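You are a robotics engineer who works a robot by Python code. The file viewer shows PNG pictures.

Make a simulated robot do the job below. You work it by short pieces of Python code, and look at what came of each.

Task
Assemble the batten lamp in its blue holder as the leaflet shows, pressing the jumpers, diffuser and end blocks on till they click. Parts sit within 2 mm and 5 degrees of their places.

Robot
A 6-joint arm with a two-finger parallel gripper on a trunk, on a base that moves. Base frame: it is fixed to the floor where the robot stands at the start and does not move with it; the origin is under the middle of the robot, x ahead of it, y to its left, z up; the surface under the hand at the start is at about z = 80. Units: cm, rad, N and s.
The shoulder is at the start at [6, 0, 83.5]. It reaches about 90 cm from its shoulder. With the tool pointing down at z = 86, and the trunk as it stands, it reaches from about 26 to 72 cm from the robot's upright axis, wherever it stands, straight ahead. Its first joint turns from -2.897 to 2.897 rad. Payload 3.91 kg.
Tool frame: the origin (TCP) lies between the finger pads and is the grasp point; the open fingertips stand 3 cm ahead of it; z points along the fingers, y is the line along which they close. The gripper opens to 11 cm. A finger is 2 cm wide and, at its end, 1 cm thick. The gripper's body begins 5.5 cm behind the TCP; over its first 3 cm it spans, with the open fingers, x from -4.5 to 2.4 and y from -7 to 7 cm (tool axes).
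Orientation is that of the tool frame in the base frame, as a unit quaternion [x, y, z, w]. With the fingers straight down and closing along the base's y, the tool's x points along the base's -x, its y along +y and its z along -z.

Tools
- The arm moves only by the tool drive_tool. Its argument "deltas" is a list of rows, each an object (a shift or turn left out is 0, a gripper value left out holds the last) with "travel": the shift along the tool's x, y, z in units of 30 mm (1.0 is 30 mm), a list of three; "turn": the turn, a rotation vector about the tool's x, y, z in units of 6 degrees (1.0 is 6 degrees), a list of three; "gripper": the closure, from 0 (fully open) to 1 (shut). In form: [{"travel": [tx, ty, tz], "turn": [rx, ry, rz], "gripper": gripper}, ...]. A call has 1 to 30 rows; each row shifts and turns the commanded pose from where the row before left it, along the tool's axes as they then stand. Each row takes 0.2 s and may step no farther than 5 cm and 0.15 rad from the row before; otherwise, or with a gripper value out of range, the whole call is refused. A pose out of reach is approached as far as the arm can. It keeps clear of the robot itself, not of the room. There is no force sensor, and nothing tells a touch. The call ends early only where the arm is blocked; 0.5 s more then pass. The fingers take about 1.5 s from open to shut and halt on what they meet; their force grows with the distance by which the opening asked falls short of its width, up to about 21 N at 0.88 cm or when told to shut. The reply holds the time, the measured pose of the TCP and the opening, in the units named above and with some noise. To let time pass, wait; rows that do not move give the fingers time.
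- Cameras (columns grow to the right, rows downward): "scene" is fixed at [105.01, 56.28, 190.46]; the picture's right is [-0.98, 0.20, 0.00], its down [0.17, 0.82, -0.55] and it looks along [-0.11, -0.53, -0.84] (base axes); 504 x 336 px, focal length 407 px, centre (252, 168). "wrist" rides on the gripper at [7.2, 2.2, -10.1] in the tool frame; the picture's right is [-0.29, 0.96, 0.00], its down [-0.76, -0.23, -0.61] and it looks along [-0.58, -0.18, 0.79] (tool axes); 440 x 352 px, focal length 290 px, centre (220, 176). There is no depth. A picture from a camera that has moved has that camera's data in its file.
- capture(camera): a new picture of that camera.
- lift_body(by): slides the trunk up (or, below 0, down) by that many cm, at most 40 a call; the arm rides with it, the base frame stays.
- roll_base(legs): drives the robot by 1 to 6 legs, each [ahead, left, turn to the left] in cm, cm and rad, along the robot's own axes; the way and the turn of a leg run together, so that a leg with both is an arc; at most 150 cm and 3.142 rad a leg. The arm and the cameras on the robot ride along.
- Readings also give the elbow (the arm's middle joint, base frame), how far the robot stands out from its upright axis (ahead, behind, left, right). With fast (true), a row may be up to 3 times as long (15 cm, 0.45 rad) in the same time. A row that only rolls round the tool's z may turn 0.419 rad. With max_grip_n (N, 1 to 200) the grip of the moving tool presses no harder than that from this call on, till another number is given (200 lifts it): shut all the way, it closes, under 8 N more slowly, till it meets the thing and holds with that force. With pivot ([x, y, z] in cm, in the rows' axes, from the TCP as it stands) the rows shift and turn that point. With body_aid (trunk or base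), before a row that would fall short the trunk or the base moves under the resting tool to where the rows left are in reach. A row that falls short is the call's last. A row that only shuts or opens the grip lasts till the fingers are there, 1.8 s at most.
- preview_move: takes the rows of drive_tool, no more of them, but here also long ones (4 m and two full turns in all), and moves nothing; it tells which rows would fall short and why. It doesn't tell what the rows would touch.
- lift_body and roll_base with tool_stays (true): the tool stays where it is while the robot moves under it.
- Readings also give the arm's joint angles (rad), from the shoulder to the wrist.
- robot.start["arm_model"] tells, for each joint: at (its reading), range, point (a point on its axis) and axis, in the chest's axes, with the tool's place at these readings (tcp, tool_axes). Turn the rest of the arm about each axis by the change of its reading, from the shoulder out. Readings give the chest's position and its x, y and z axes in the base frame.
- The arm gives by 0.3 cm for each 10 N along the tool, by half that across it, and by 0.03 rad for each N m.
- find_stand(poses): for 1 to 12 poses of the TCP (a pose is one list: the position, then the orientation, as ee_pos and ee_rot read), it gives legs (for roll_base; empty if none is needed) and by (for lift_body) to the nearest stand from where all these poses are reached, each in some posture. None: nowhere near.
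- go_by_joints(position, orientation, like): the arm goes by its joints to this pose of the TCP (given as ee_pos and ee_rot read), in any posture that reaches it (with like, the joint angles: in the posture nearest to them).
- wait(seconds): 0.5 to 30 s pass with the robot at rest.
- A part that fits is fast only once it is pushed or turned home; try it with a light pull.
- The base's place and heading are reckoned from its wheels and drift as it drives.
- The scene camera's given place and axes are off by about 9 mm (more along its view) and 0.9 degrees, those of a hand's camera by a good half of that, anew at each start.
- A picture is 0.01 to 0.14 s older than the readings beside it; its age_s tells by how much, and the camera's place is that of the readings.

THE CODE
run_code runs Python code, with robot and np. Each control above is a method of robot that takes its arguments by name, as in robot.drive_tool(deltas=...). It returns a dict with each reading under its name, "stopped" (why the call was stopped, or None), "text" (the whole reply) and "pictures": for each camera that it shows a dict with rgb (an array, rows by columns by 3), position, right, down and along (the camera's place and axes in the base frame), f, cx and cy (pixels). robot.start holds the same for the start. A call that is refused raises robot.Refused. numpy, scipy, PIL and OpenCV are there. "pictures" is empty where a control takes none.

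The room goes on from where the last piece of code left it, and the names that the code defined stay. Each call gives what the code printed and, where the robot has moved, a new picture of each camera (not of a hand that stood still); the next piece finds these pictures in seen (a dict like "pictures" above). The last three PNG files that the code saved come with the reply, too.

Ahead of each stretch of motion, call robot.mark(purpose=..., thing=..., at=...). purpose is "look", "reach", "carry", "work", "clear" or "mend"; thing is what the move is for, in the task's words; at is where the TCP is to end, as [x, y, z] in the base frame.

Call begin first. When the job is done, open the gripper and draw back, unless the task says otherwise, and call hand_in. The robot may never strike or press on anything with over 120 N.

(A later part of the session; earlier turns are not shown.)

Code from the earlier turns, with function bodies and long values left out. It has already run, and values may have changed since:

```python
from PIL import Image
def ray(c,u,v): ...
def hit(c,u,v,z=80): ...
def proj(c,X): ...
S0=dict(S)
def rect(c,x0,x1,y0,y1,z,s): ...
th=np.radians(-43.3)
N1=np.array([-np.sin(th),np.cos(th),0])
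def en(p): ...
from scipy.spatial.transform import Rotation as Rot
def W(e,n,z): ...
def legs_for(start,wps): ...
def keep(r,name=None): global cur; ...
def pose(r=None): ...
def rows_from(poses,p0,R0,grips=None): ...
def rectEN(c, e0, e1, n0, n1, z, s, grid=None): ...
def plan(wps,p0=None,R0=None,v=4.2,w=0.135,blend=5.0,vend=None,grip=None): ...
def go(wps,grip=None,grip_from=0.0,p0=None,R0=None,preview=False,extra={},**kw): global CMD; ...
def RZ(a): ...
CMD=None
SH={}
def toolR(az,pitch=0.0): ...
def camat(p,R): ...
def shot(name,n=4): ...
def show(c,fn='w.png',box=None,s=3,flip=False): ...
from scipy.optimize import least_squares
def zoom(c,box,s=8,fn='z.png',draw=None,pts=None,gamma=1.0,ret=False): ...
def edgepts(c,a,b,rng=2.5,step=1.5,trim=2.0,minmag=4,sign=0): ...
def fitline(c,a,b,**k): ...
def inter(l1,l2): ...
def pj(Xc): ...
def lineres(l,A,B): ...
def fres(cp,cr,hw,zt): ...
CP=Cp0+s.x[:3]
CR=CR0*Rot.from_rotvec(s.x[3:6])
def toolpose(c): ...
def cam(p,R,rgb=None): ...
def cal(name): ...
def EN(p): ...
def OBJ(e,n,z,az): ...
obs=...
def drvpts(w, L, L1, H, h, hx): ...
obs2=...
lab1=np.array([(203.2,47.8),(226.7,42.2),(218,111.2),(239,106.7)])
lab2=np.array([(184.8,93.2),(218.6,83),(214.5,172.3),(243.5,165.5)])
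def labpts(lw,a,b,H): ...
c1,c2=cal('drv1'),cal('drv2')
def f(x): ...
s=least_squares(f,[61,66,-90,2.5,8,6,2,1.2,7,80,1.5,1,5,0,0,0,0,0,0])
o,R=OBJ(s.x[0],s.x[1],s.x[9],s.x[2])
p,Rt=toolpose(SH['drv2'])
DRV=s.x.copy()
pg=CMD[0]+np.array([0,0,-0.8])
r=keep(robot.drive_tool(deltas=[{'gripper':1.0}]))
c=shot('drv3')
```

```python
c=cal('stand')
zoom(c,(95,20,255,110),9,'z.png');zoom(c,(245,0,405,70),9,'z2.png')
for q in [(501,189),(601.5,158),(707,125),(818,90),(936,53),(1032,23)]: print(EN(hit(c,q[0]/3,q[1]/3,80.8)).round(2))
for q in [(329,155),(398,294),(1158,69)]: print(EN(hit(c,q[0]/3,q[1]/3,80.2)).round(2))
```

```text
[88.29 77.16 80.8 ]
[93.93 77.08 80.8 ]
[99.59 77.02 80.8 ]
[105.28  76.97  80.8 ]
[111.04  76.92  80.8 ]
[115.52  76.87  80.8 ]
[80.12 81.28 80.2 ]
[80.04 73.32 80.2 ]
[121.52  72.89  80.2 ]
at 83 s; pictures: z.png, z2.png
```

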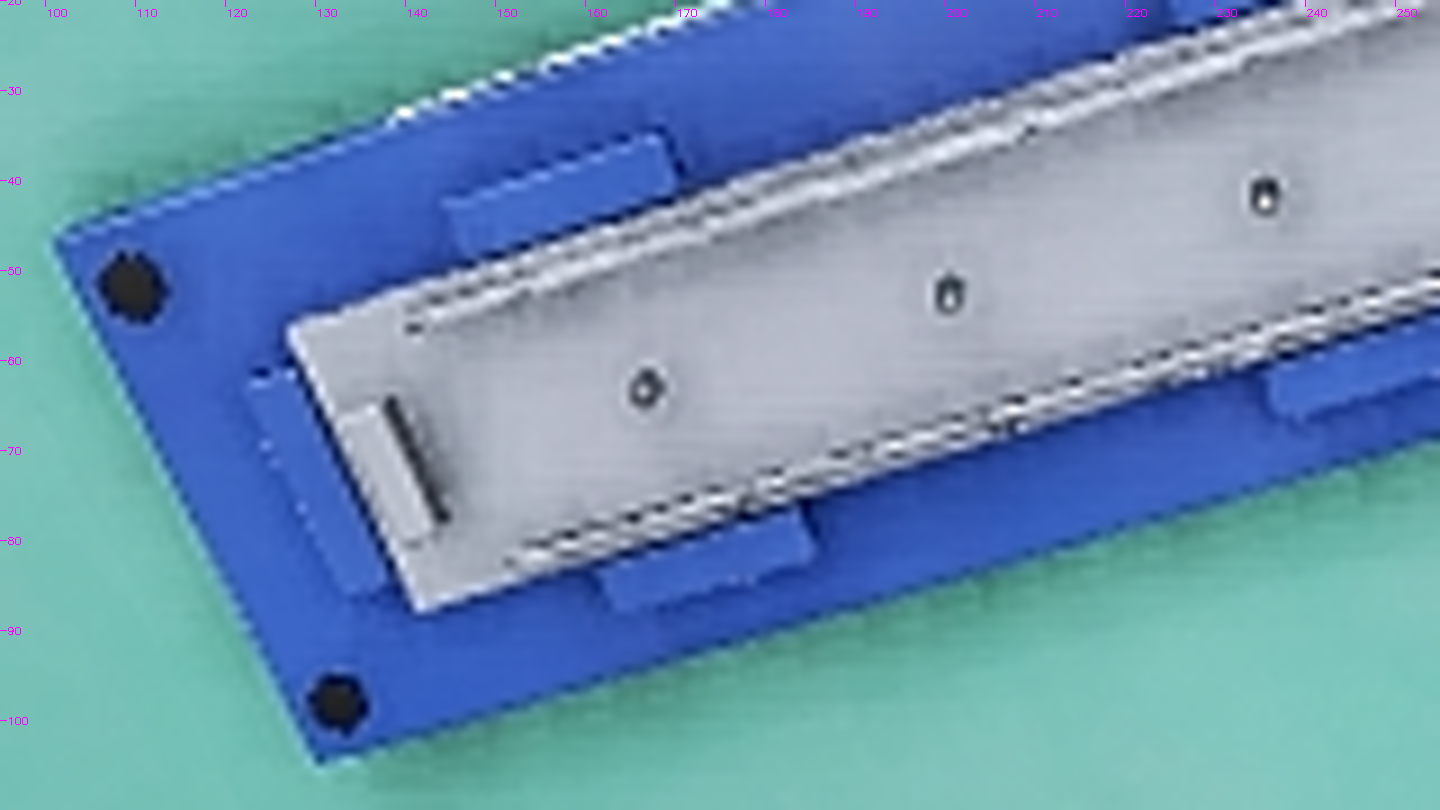

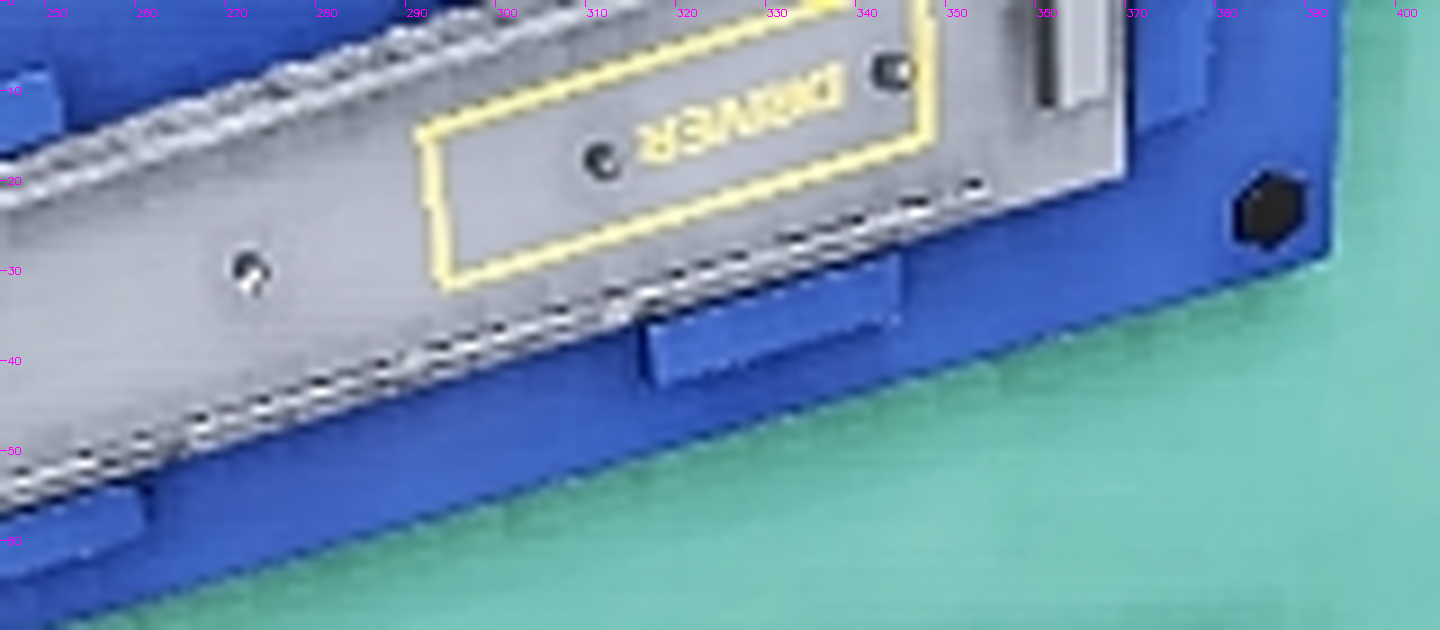

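```python
AZ=-180.6
robot.mark(purpose='carry',thing='driver',at=[float(v) for v in W(112.9,76.9,84.6)])
p0=CMD[0]
wps=[(p0+np.array([0,0,8.5]),CMD[1]),(W(82,71,94),toolR(-130)),(W(113.5,73.3,90.5),toolR(AZ))]
go(wps,preview=True)
go(wps)
c=shot('drv4');show(c)
```

```text
17 every row is in reach
t 87.8 rows 17 at [113.47  73.42  90.66] err [0.06 0.1  0.16] [-0.19 -0.17  0.11] gap 0.0 q [-0.346, 0.49, 0.0, 1.548, 0.003, 1.101, 1.92]
cam in tool [  7.25   2.23 -10.13] [-0.5832 -0.176   0.793 ]
at 88 s; pictures: scene, wrist, w.png
```

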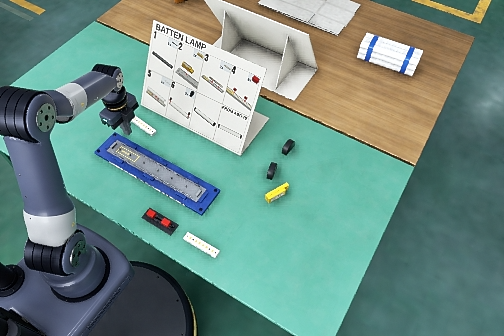

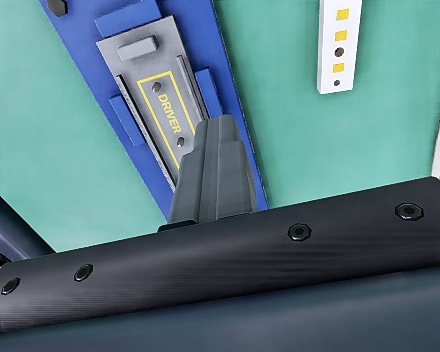

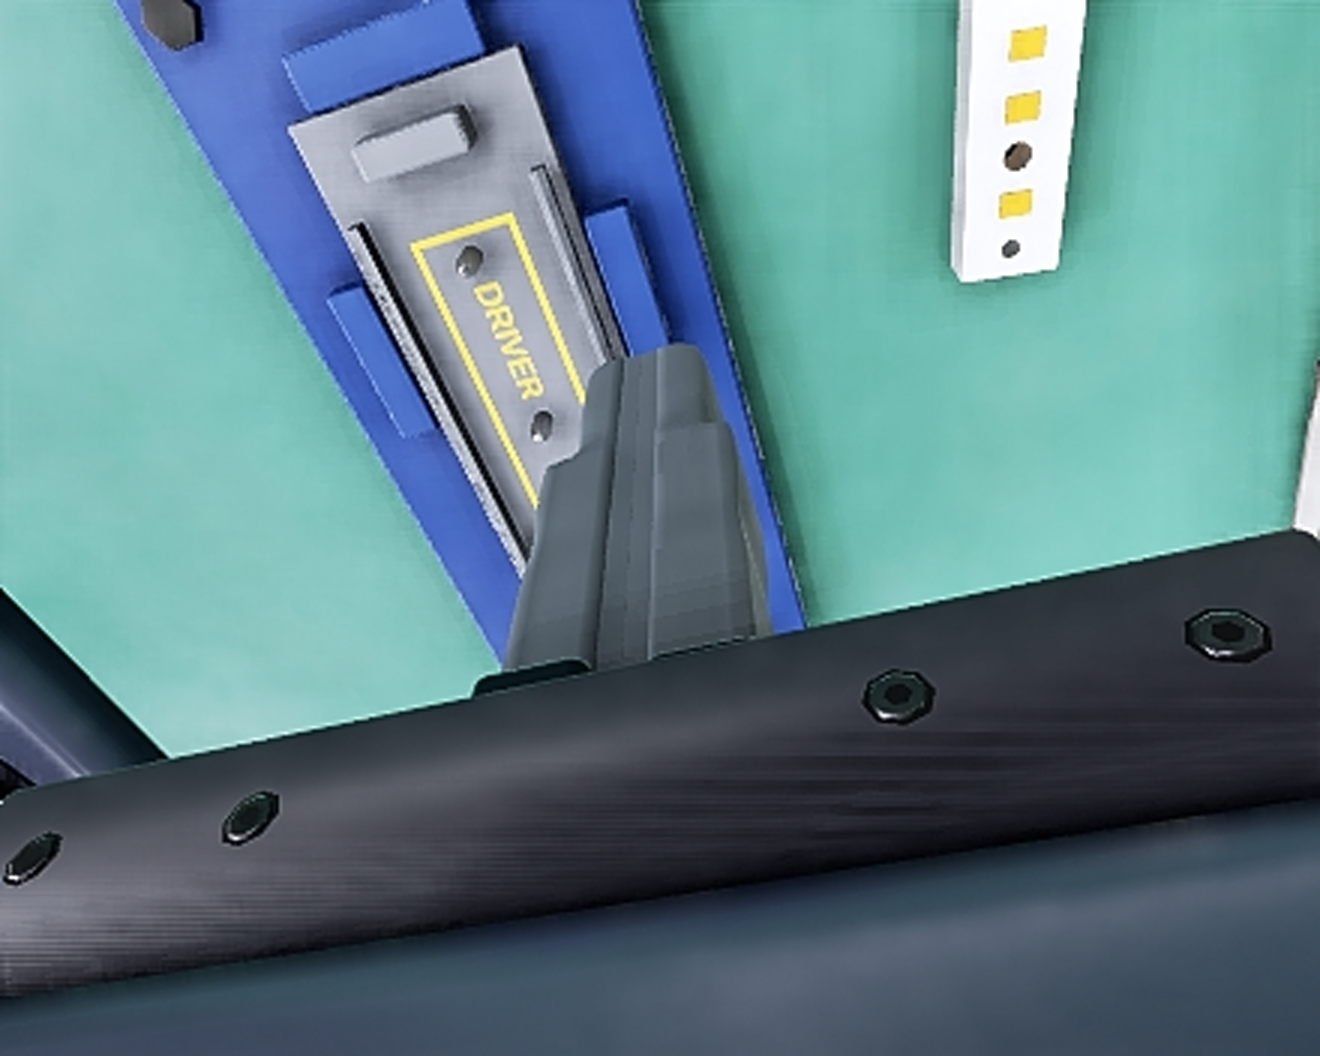

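```python
def sshot(n=6):
    cs=[robot.capture(camera='scene')['pictures']['scene'] for i in range(n)];c=dict(cs[-1]);c['rgb']=np.mean([x['rgb'].astype(float) for x in cs],0).round().astype(np.uint8);return c
S1=sshot()
Image.fromarray(np.hstack([zoom(S0,(250,130,310,215),12,ret=True),zoom(S1,(250,130,310,215),12,ret=True)])).save('z.png')
def pnp(X,uv,x0,c=None):
    """pose of a thing in the tool frame from its image points"""
    def f(x): return (pj(CR.inv().apply(x[:3]+Rot.from_rotvec(x[3:]).apply(X)-CP))-uv).ravel()
    s=least_squares(f,x0,loss='soft_l1',f_scale=.4);return s
obs3=np.array([(172.3,75.7),(223.8,59),(166.5,91),(224.5,73),(211,195.8),(220.7,208),(238.7,195.7),(183.4,105),(218.6,94.7),(215.3,184)])
X=np.vstack([drvpts(*DRV[3:9])[[0,1,2,3,4,6,8]],labpts(*DRV[10:13],DRV[6])[:3]])
X=X*np.array([1,1,1])
s=pnp(X,obs3,[3.4,0,4,*Rot.from_quat([0,1,0,0]).as_rotvec()]);print(s.x.round(2),s.fun.round(2),np.degrees((Rot.from_rotvec(s.x[3:])*Rot.from_quat([0,1,0,0]).inv()).as_rotvec()))
zoom(SH['drv3'],(150,55,280,215),7,'z2.png',gamma=.7)
```

```text
[ 3.21 -0.14  4.15  0.01  3.14  0.03] [ 0.37 -0.39 -0.28 -0.01 -0.1   0.58 -0.07  0.47  0.03  0.01  0.03  0.17
 -0.22 -0.08  0.02 -0.27  0.11 -0.57  0.13  0.11] [ 1.10612178 -0.05733528 -0.22978663]
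at 88 s; pictures: z.png, z2.png
```

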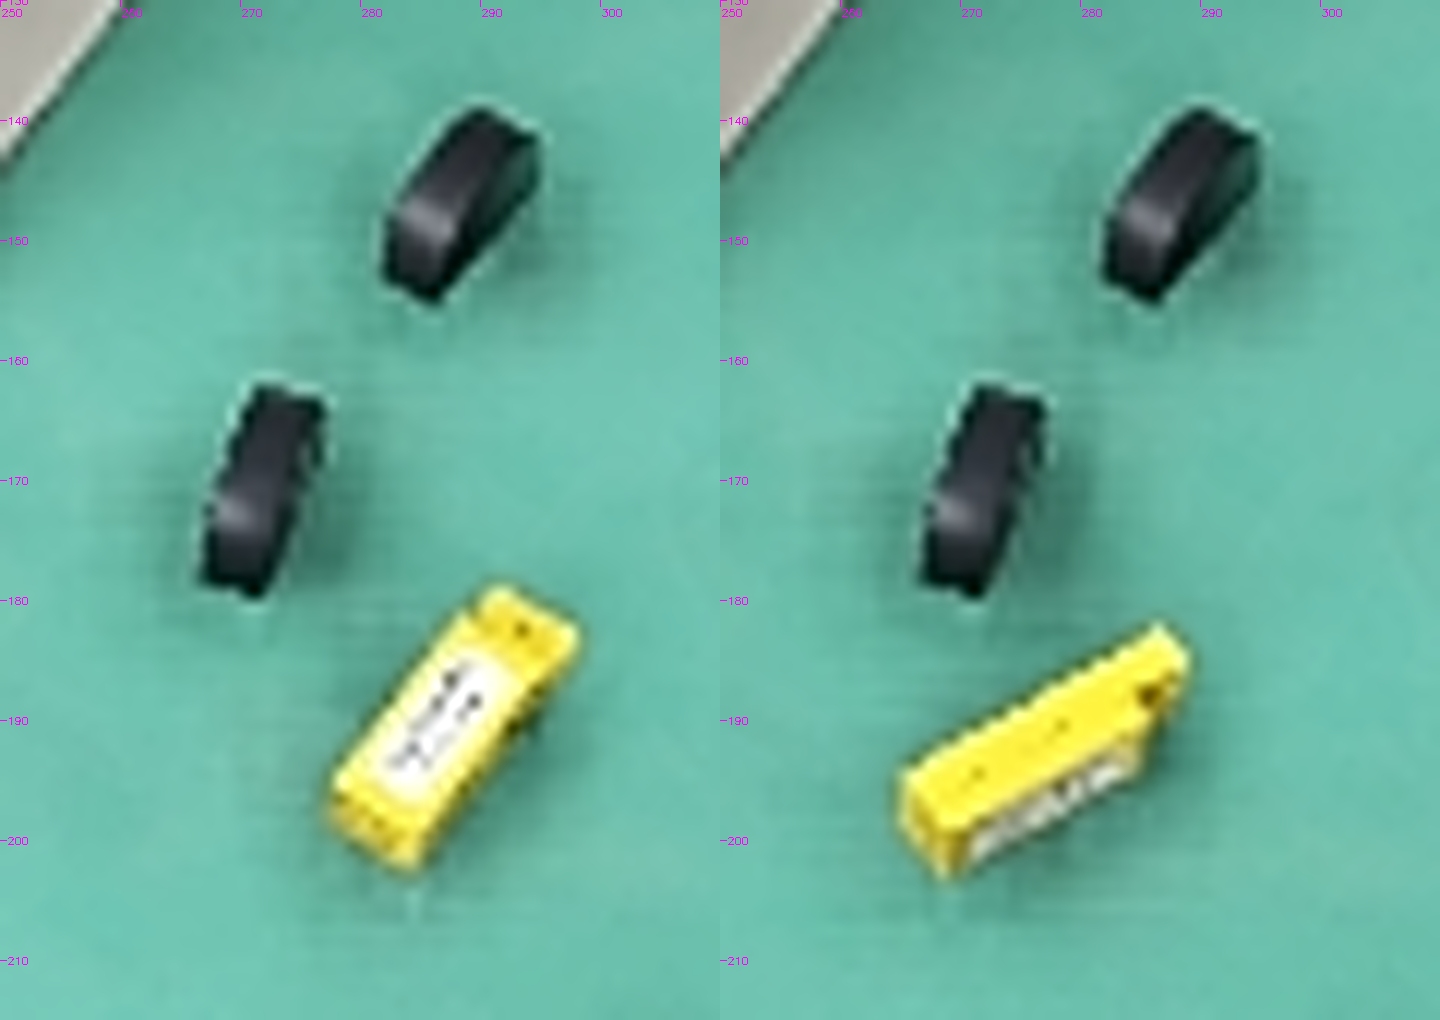

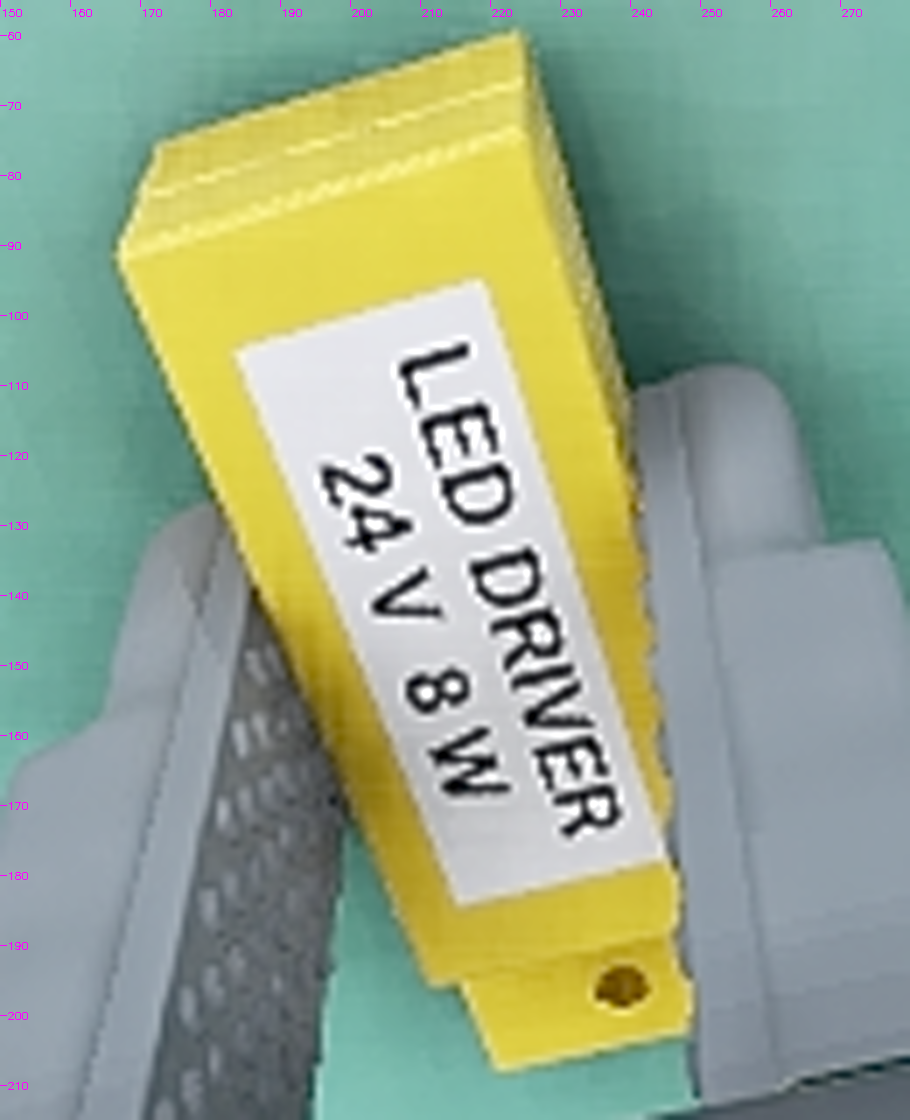

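```python
c=SH['drv4']
zoom(c,(85,0,225,110),10,'z.png');zoom(c,(100,80,240,200),10,'z2.png');zoom(c,(300,0,380,105),9,'z3.png')
```

```text
at 88 s; pictures: z.png, z2.png, z3.png
```

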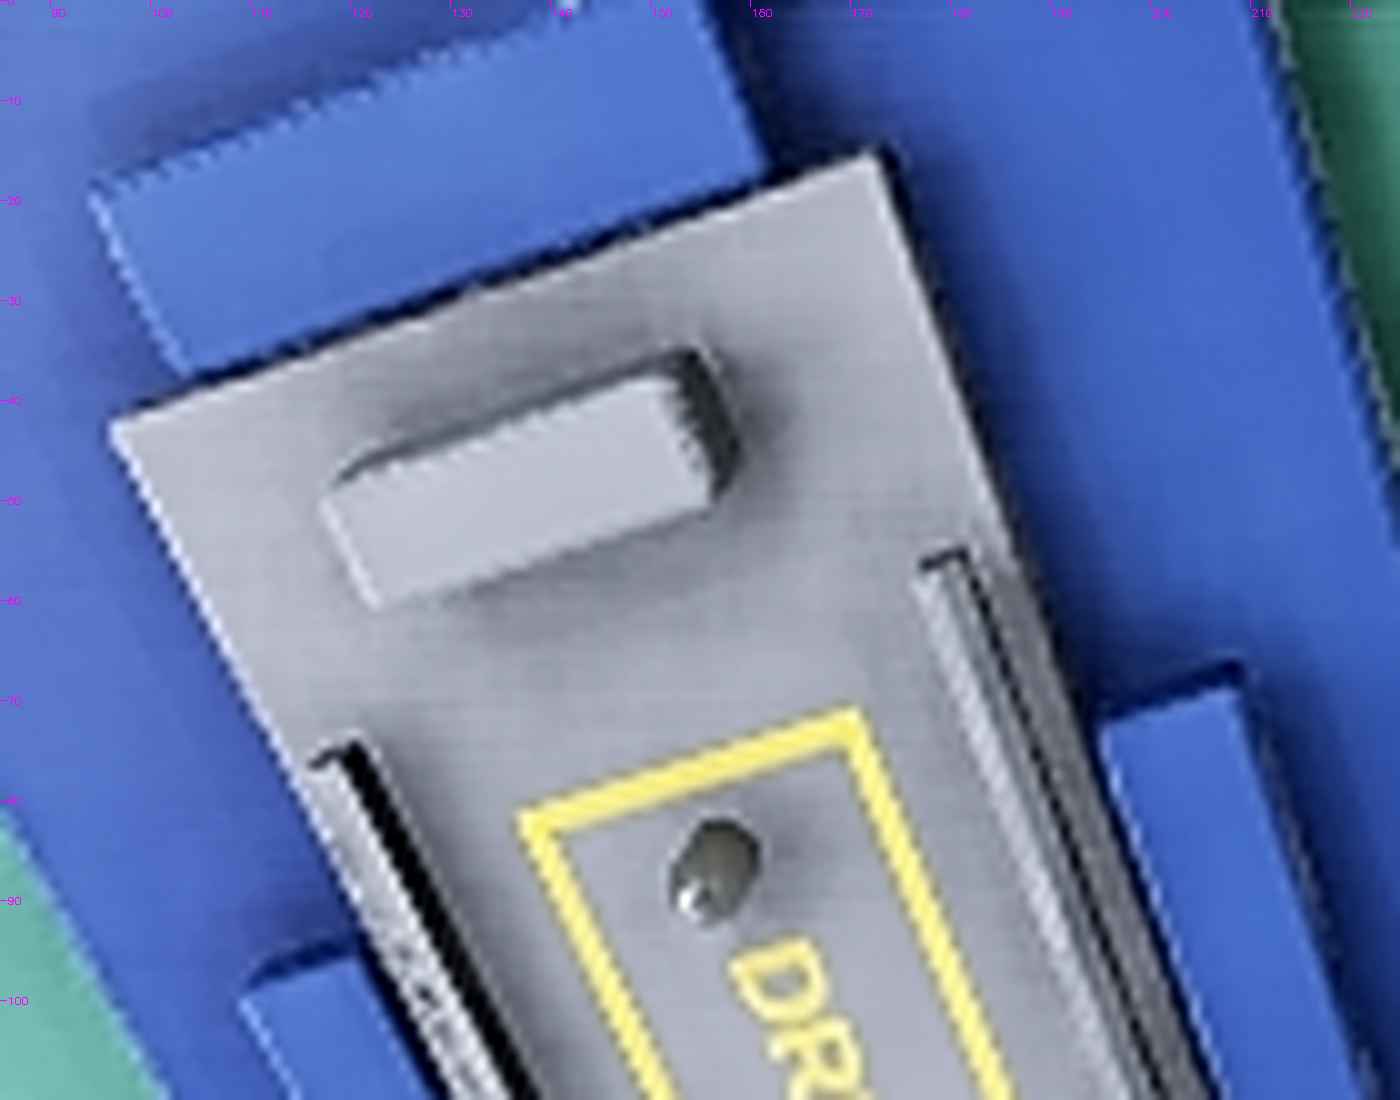

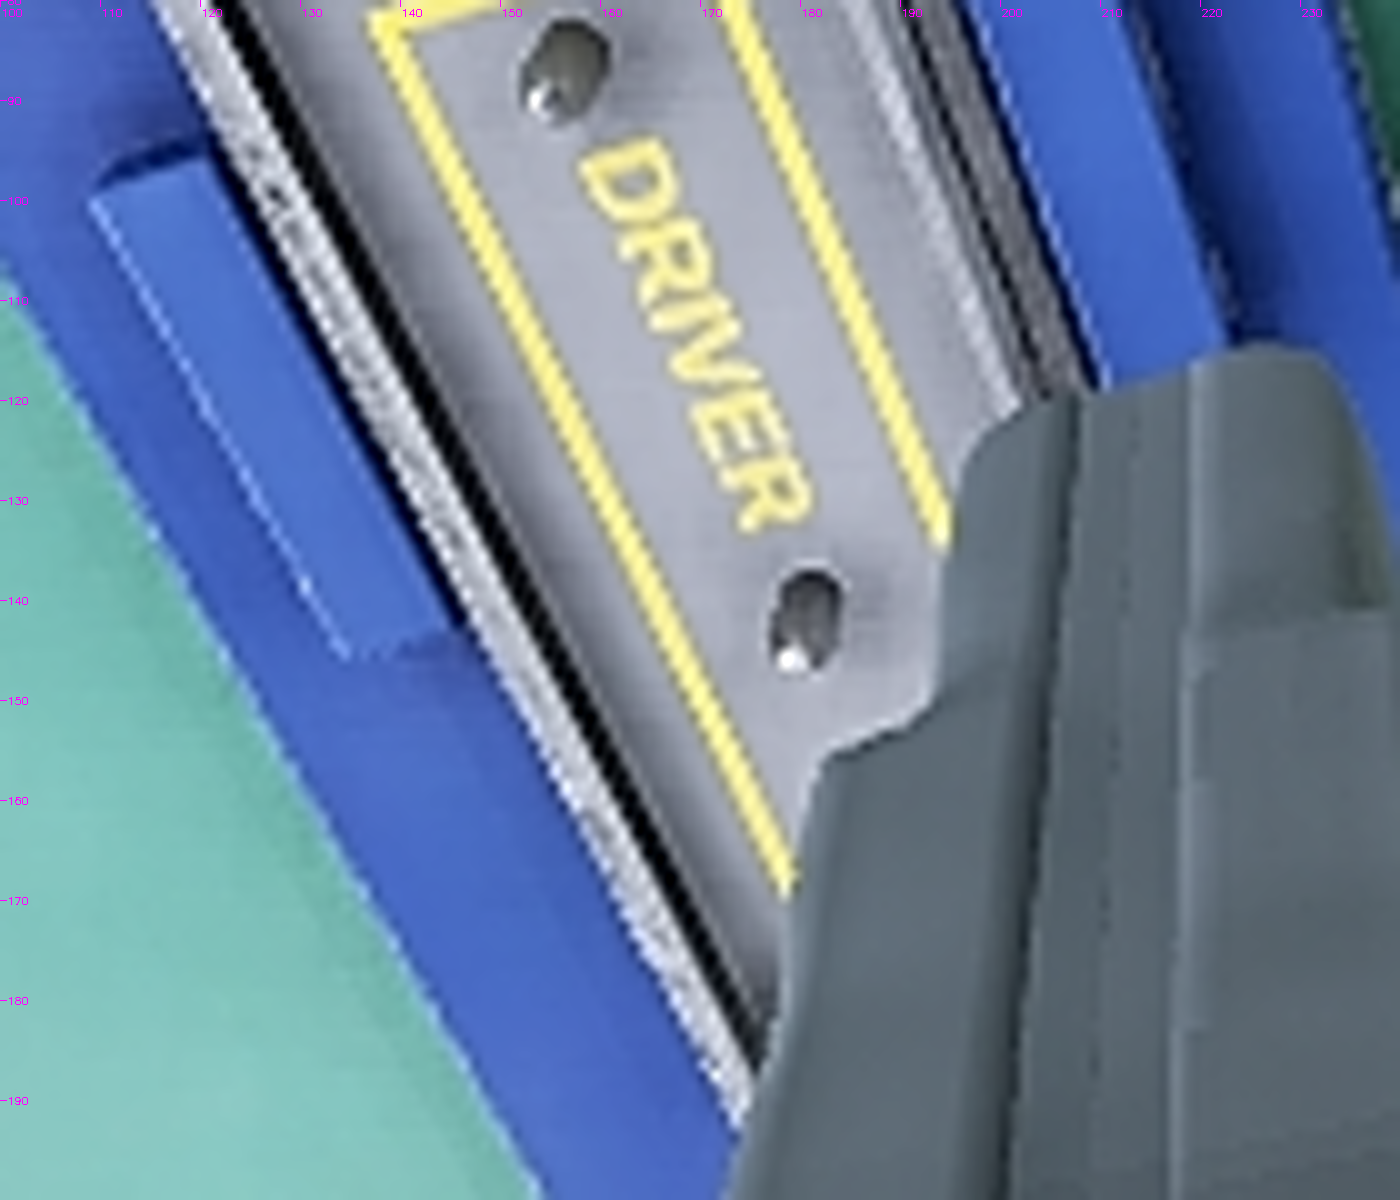

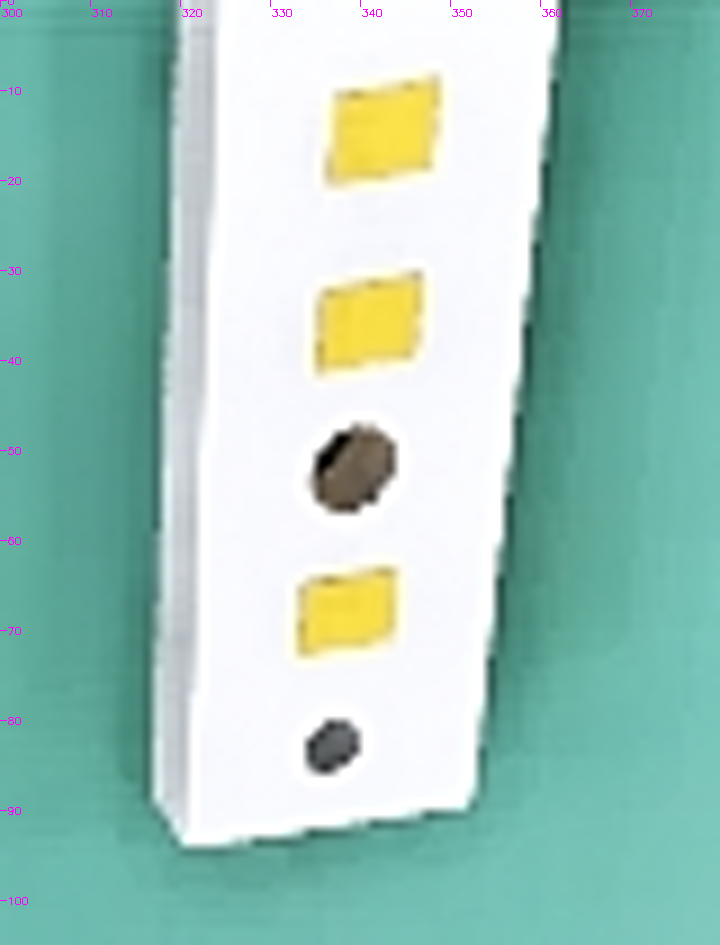

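```python
def perturb(c,d):
    c=dict(c);c['position']=c['position']+d[:3];dR=Rot.from_rotvec(d[3:])
    for k in('right','down','along'): c[k]=dR.apply(c[k])
    return c
def fitmodel(par,obsf,views,sp=0.08,sr=0.002,sig=0.35,prior=None,verbose=True):
    """par: dict of start values; obsf(P)-> list of (view, world point, (u,v)) or (view, (A,B), line)"""
    ks=list(par);cams={v:cal(v) for v in views}
    def f(x,tag=False):
        P_=dict(zip(ks,x));d=x[len(ks):].reshape(-1,6);cs={v:perturb(cams[v],d[i]) for i,v in enumerate(views)};res=[]
        for v,X,uv in obsf(P_):
            if isinstance(X,tuple): res+=lineres(np.array(uv,float),proj(cs[v],X[0]),proj(cs[v],X[1]))
            else: res+=list(proj(cs[v],X)-np.array(uv))
        res=list(np.array(res)/sig)
        for k,(m,s_) in (prior or {}).items(): res.append((P_[k]-m)/s_)
        return np.concatenate([res,(d[:,:3]/sp).ravel(),(d[:,3:]/sr).ravel()])
    s=least_squares(f,np.concatenate([[par[k] for k in ks],np.zeros(6*len(views))]),loss='soft_l1',f_scale=1.5)
    sd=np.sqrt(np.diag(np.linalg.pinv(s.jac.T@s.jac)))
    if verbose:
        print(' '.join('%s=%.3f(%.2f)'%(k,s.x[i],sd[i]) for i,k in enumerate(ks)))
        print('res px',(s.fun[:len(s.fun)-6*len(views)]*sig).round(1));print('cam shifts',s.x[len(ks):].reshape(-1,6).round(3))
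    return dict(zip(ks,s.x)),{v:perturb(cams[v],s.x[len(ks):].reshape(-1,6)[i]) for i,v in enumerate(views)}
def trayobs(P):
    o,R=OBJ(P['e'],P['n'],P['z'],P['az']);T=lambda x,y,z=0:o+R.apply([x,y,z])
    tx,ty,o1,o0,oy=P['tx'],P['ty'],P['o1'],P['o0'],P['oy'];l0,l1,ly,lh=P['l0'],P['l1'],P['ly'],P['lh'];ph=P['ph']
    a,b='drv4','stand'
    return [(a,T(tx,ty),(95.7,42.3)),(a,T(tx,-ty),(172.8,14.7)),(a,T(o1,oy),(136.3,81.4)),(a,T(o1,-oy),(170.8,70.4)),
    (a,(T(o1,oy),T(o0,oy)),[(136.3,81.4),(178.3,169.5)]),(a,(T(o1,-oy),T(o0,-oy)),[(170.8,70.4),(195,130)]),
    (a,T(P['p1'],0),(157,85.7)),(a,T(P['p1'],0,ph),(155.3,88.8)),(a,T(P['p2'],0),(181,140.2)),(a,T(P['p2'],0,ph),(180,144)),
    (a,T(l1,ly,lh),(116.5,49.8)),(a,T(l0,ly,lh),(122.3,61)),(a,T(l0,-ly,lh),(156.8,50)),(a,T(l1,-ly,lh),(151.8,36.6)),
    (a,T(P['rx'],P['ro'],P['rh']),(116,77.5)),(a,T(P['rx'],P['ri'],P['rh']),(119,76)),(a,T(P['rx'],P['ri']),(121,74)),
    (a,T(P['rx'],-P['ri'],P['rh']),(176.5,57.7)),(a,T(P['rx'],-P['ro'],P['rh']),(180,56.3)),(a,T(P['rx'],-P['ro']),(181.6,54.7)),
    (b,T(-tx,ty),(126.7,56.2)),(b,T(-tx,-ty),(141.5,88)),(b,T(tx,-ty),(370,19.6)),
    (b,T(o0,oy),(291,14.3)),(b,T(o0,-oy),(294.2,32.3)),(b,T(o1,-oy),(349,15.5)),
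    (b,T(P['p1'],0,ph/2),(344,7.7)),(b,T(P['p2'],0,ph/2),(311.8,17.7)),(b,T(P['p3'],0,ph/2),(272.7,30)),(b,T(P['p4'],0,ph/2),(235.6,41.6)),(b,T(P['p5'],0,ph/2),(200.5,52.7)),(b,T(P['p6'],0,ph/2),(166.8,63)),
    (b,T(-l1,ly,lh),(133,66.5)),(b,T(-l0,ly,lh),(137.3,64.8)),(b,T(-l0,-ly,lh),(143,78.7)),(b,T(-l1,-ly,lh),(139,80.7)),(b,T(l0,-ly,lh),(362.5,12)),(b,T(l1,-ly,lh),(368,10.7))]
par=dict(e=100.8,n=77,z=80.6,az=-.6,tx=18.5,ty=2.7,o1=15.5,o0=7.5,oy=1.3,l0=17,l1=18,ly=1.2,lh=.8,ph=.5,p1=14.7,p2=10.2,p3=4.5,p4=-1.2,p5=-6.9,p6=-12.5,rx=16,ro=2.3,ri=2.1,rh=.5)
TR,cs=fitmodel(par,trayobs,['drv4','stand'])
# scene camera -> working frame, from the driver's first place
for q in [(277.3,196),(284,200),(298.5,182.5),(291.5,178.7)]: print('old',EN(hit(S0,*q,82.2)).round(1))
for q in [(264.7,194.3),(268.8,199.7),(289.3,184.7),(286.5,181.8)]: print('new',EN(hit(S0,*q,82.6)).round(1))
```

```text
e=100.859(0.10) n=77.406(0.08) z=81.822(0.18) az=-0.583(0.11) tx=17.867(0.08) ty=2.573(0.03) o1=14.964(0.06) o0=7.266(0.06) oy=1.239(0.01) l0=16.534(0.07) l1=17.253(0.07) ly=1.139(0.01) lh=0.915(0.04) ph=0.625(0.05) p1=14.303(0.06) p2=9.952(0.05) p3=4.353(0.06) p4=-1.186(0.05) p5=-6.682(0.06) p6=-12.188(0.08) rx=15.678(0.06) ro=2.231(0.03) ri=1.984(0.02) rh=0.417(0.04)
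res px [-0.5  0.   0.   0.4 -0.1 -0.2  0.  -0.   0.  -0.1  0.  -0.6  0.5 -0.3
  0.4 -0.   0.2 -0.2  0.2  0.2  0.  -0.7  0.   0.2  0.  -0.2 -0.1  0.6
 -0.3 -0.3  0.1  0.1 -0.   0.   0.1 -0.   0.3  0.2 -0.5 -0.  -0.1  0.3
 -0.3 -0.1 -0.  -0.3  0.3 -0.4 -0.5  0.1 -0.5  0.1  0.   0.1  0.3  0.
  0.   0.  -0.  -0.  -0.1 -0.2  0.   0.  -0.1 -0.2 -0.2  0.1  0.6  0.5
  0.4 -0.3  0.1  0.3  0.1 -0.1]
cam shifts [[-0.04  -0.009  0.004 -0.     0.    -0.001]
 [ 0.04   0.009 -0.004  0.001 -0.001  0.001]]
old [63.1 57.7 82.2]
old [60.7 57.8 82.2]
old [59.9 50.  82.2]
old [62.4 50.  82.2]
new [66.5 59.4 82.6]
new [64.5 60.3 82.6]
new [61.8 52.5 82.6]
new [63.1 52.  82.6]
at 88 s; pictures: none, as the robot has not moved
```

```python
al=np.radians(40)
zt=np.array([0,-np.cos(al),-np.sin(al)]);xt=np.array([0,-np.sin(al),np.cos(al)])
Rdt=Rot.from_matrix(np.stack([xt,np.cross(zt,xt),zt],1));Tdt=np.array([4.03,1.94,2.76])
def lying(e,n,az,zt_=79.35):
    # driver on its side, (e,n): tall end at the bottom face
    return W(e,n,zt_+1.3),RZ(az+np.degrees(th))*Rot.from_rotvec([np.pi/2,0,0])
o,R=lying(66.3,67.1,-114.7)
print('label faces',EN(R.apply([0,0,1])),'y',R.apply([0,1,0]))
Rg=R*Rdt;pg=o+R.apply(Tdt);pa=pg-Rg.apply([0,0,6.5])
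print(EN(pg),EN(pa),np.degrees((Rg.inv()*toolR(-24.7,40)).magnitude()))
wps=[(W(98,75,95),toolR(-128,5)),(W(76,73,94),toolR(-70,22)),(pa,Rg)]
go(wps+[(pg,Rg)],preview=True)
# check the placing pose too
o2,R2=OBJ(100.86+15.15,77.25,81.8,179.4);pp=o2+R2.apply(Tdt);Rp=R2*Rdt
print(EN(pp),robot.find_stand(poses=[[*map(float,pp),*map(float,Rp.as_quat())],[*map(float,pp+[0,0,6]),*map(float,Rp.as_quat())]])['text'])
AM=robot.start['arm_model']
def fk(q):
    T=np.eye(4)
    for i in range(7):
        if i==2: continue
        a=np.array(AM['axis'][i]);a=a/np.linalg.norm(a);pt=np.array(AM['point'][i]);M=np.eye(4);M[:3,:3]=Rot.from_rotvec(a*(q[i]-AM['at'][i])).as_matrix();M[:3,3]=pt-M[:3,:3]@pt;T=T@M
    Rt=Rot.from_matrix(T[:3,:3]@np.array(AM['tool_axes']).T);pt=T[:3,:3]@np.array(AM['tcp'])+T[:3,3]
    Rc=Rot.from_matrix(np.array(cur['chest axes']).T);return np.array(cur['chest position'])+Rc.apply(pt),Rc*Rt
def ik(p,R,q0):
    def f(q):
        a,b=fk(q);return np.concatenate([a-p,30*(b*R.inv()).as_rotvec(),[q[2]]])
    s=least_squares(f,q0);return s.x,s.cost
q=np.array(cur['joint angles'])
for p_,R_ in wps+[(pg,Rg),(pg+[0,0,9],Rg),(W(85,72,95),Rot.concatenate([Rg,Rp]).mean()),(pp+[0,0,6],Rp),(pp,Rp)]:
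    q,cst=ik(p_,R_,q);print(q.round(2),round(cst,3))
```

```text
label faces [-9.08508178e-01  4.17867074e-01  9.36750677e-17] y [ 5.55111512e-17 -1.28369537e-16  1.00000000e+00]
[62.10851312 64.59202517 82.59      ] [58.31265742 66.33792372 87.56928888] 1.9606255815622235e-14
24 every row is in reach
[111.95990571  75.35230766  84.56      ] legs: []
by: 0.0
[-0.01  0.3   0.    1.67 -0.06  1.11  0.69] 0.0
[ 0.64  0.45 -0.    1.55  0.39  0.97 -1.19] 0.0
[ 0.89  1.29  0.    0.34  0.63  1.81 -1.98] 0.0
[ 0.83  1.27  0.    0.54  0.63  1.64 -2.04] 0.0
[ 0.83  1.17 -0.    0.46  0.65  1.78 -1.93] 0.0
[ 0.35  0.6   0.    1.26  0.08  1.53 -0.95] 0.0
[-0.24  0.9   0.    1.1   0.2   1.99  0.24] 0.0
[-0.24  0.99 -0.    1.13  0.19  1.87  0.21] 0.0
at 88 s; pictures: scene, wrist
```

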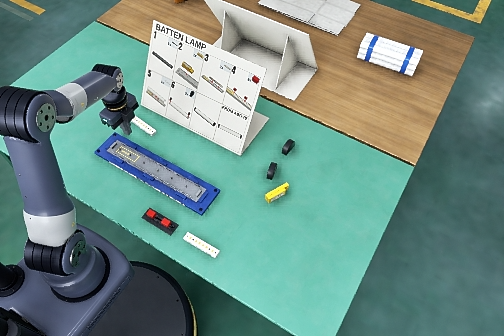

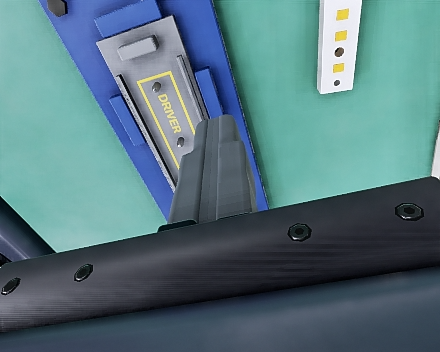

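```python
al=np.radians(43)
zt=np.array([0,-np.cos(al),-np.sin(al)]);xt=np.array([0,-np.sin(al),np.cos(al)])
Rdt=Rot.from_matrix(np.stack([xt,np.cross(zt,xt),zt],1))
Tdt=np.array([4.03,-1.0-(3*zt+xt)[1],0.05-(3*zt-xt)[2]]);print(Tdt)
Rg=R*Rdt;pg=o+R.apply(Tdt);pa=pg-Rg.apply([0,0,5.5])
wps=[(W(98,75,95),toolR(-128,5)),(W(76,73,94),toolR(-70,22)),(pa,Rg)]
robot.mark(purpose='mend',thing='driver',at=[float(v) for v in pg])
go(wps,grip=1-10.4/11)
c=shot('drv5');show(c)
```

```text
[4.03       1.87605946 2.82734878]
t 93.6 rows 23 at [58.53 66.13 86.43] err [-0.12  0.03 -0.12] [-0.06 -0.25  0.09] gap 10.4 q [0.892, 1.323, 0.0, 0.332, 0.677, 1.824, -1.979]
cam in tool [  7.16   2.07 -10.09] [-0.5807 -0.1753  0.7951]
at 94 s; pictures: scene, wrist, w.png
```

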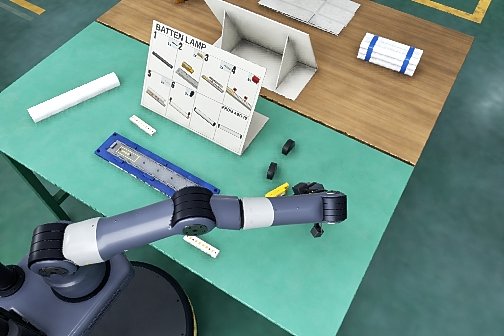

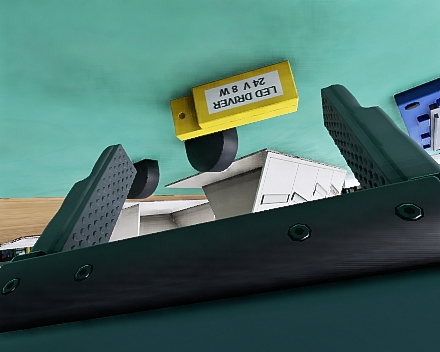

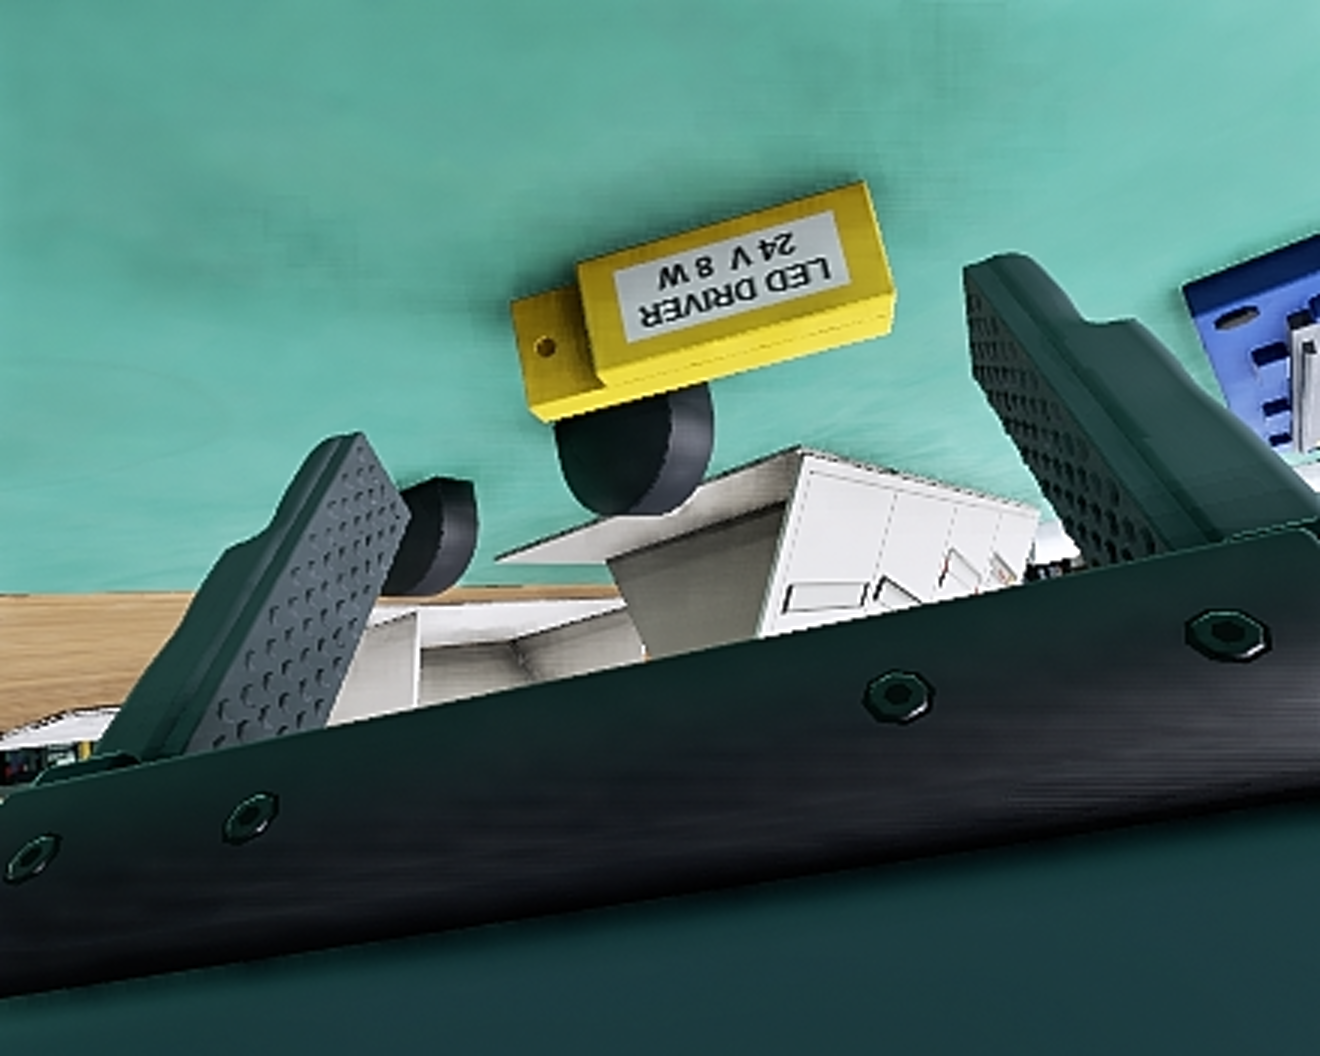

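```python
zoom(SH['drv5'],(160,50,310,180),9,'z.png',gamma=.8);zoom(SH['drv5'],(380,65,440,165),10,'z2.png',gamma=.8)
```

```text
at 94 s; pictures: z.png, z2.png
```

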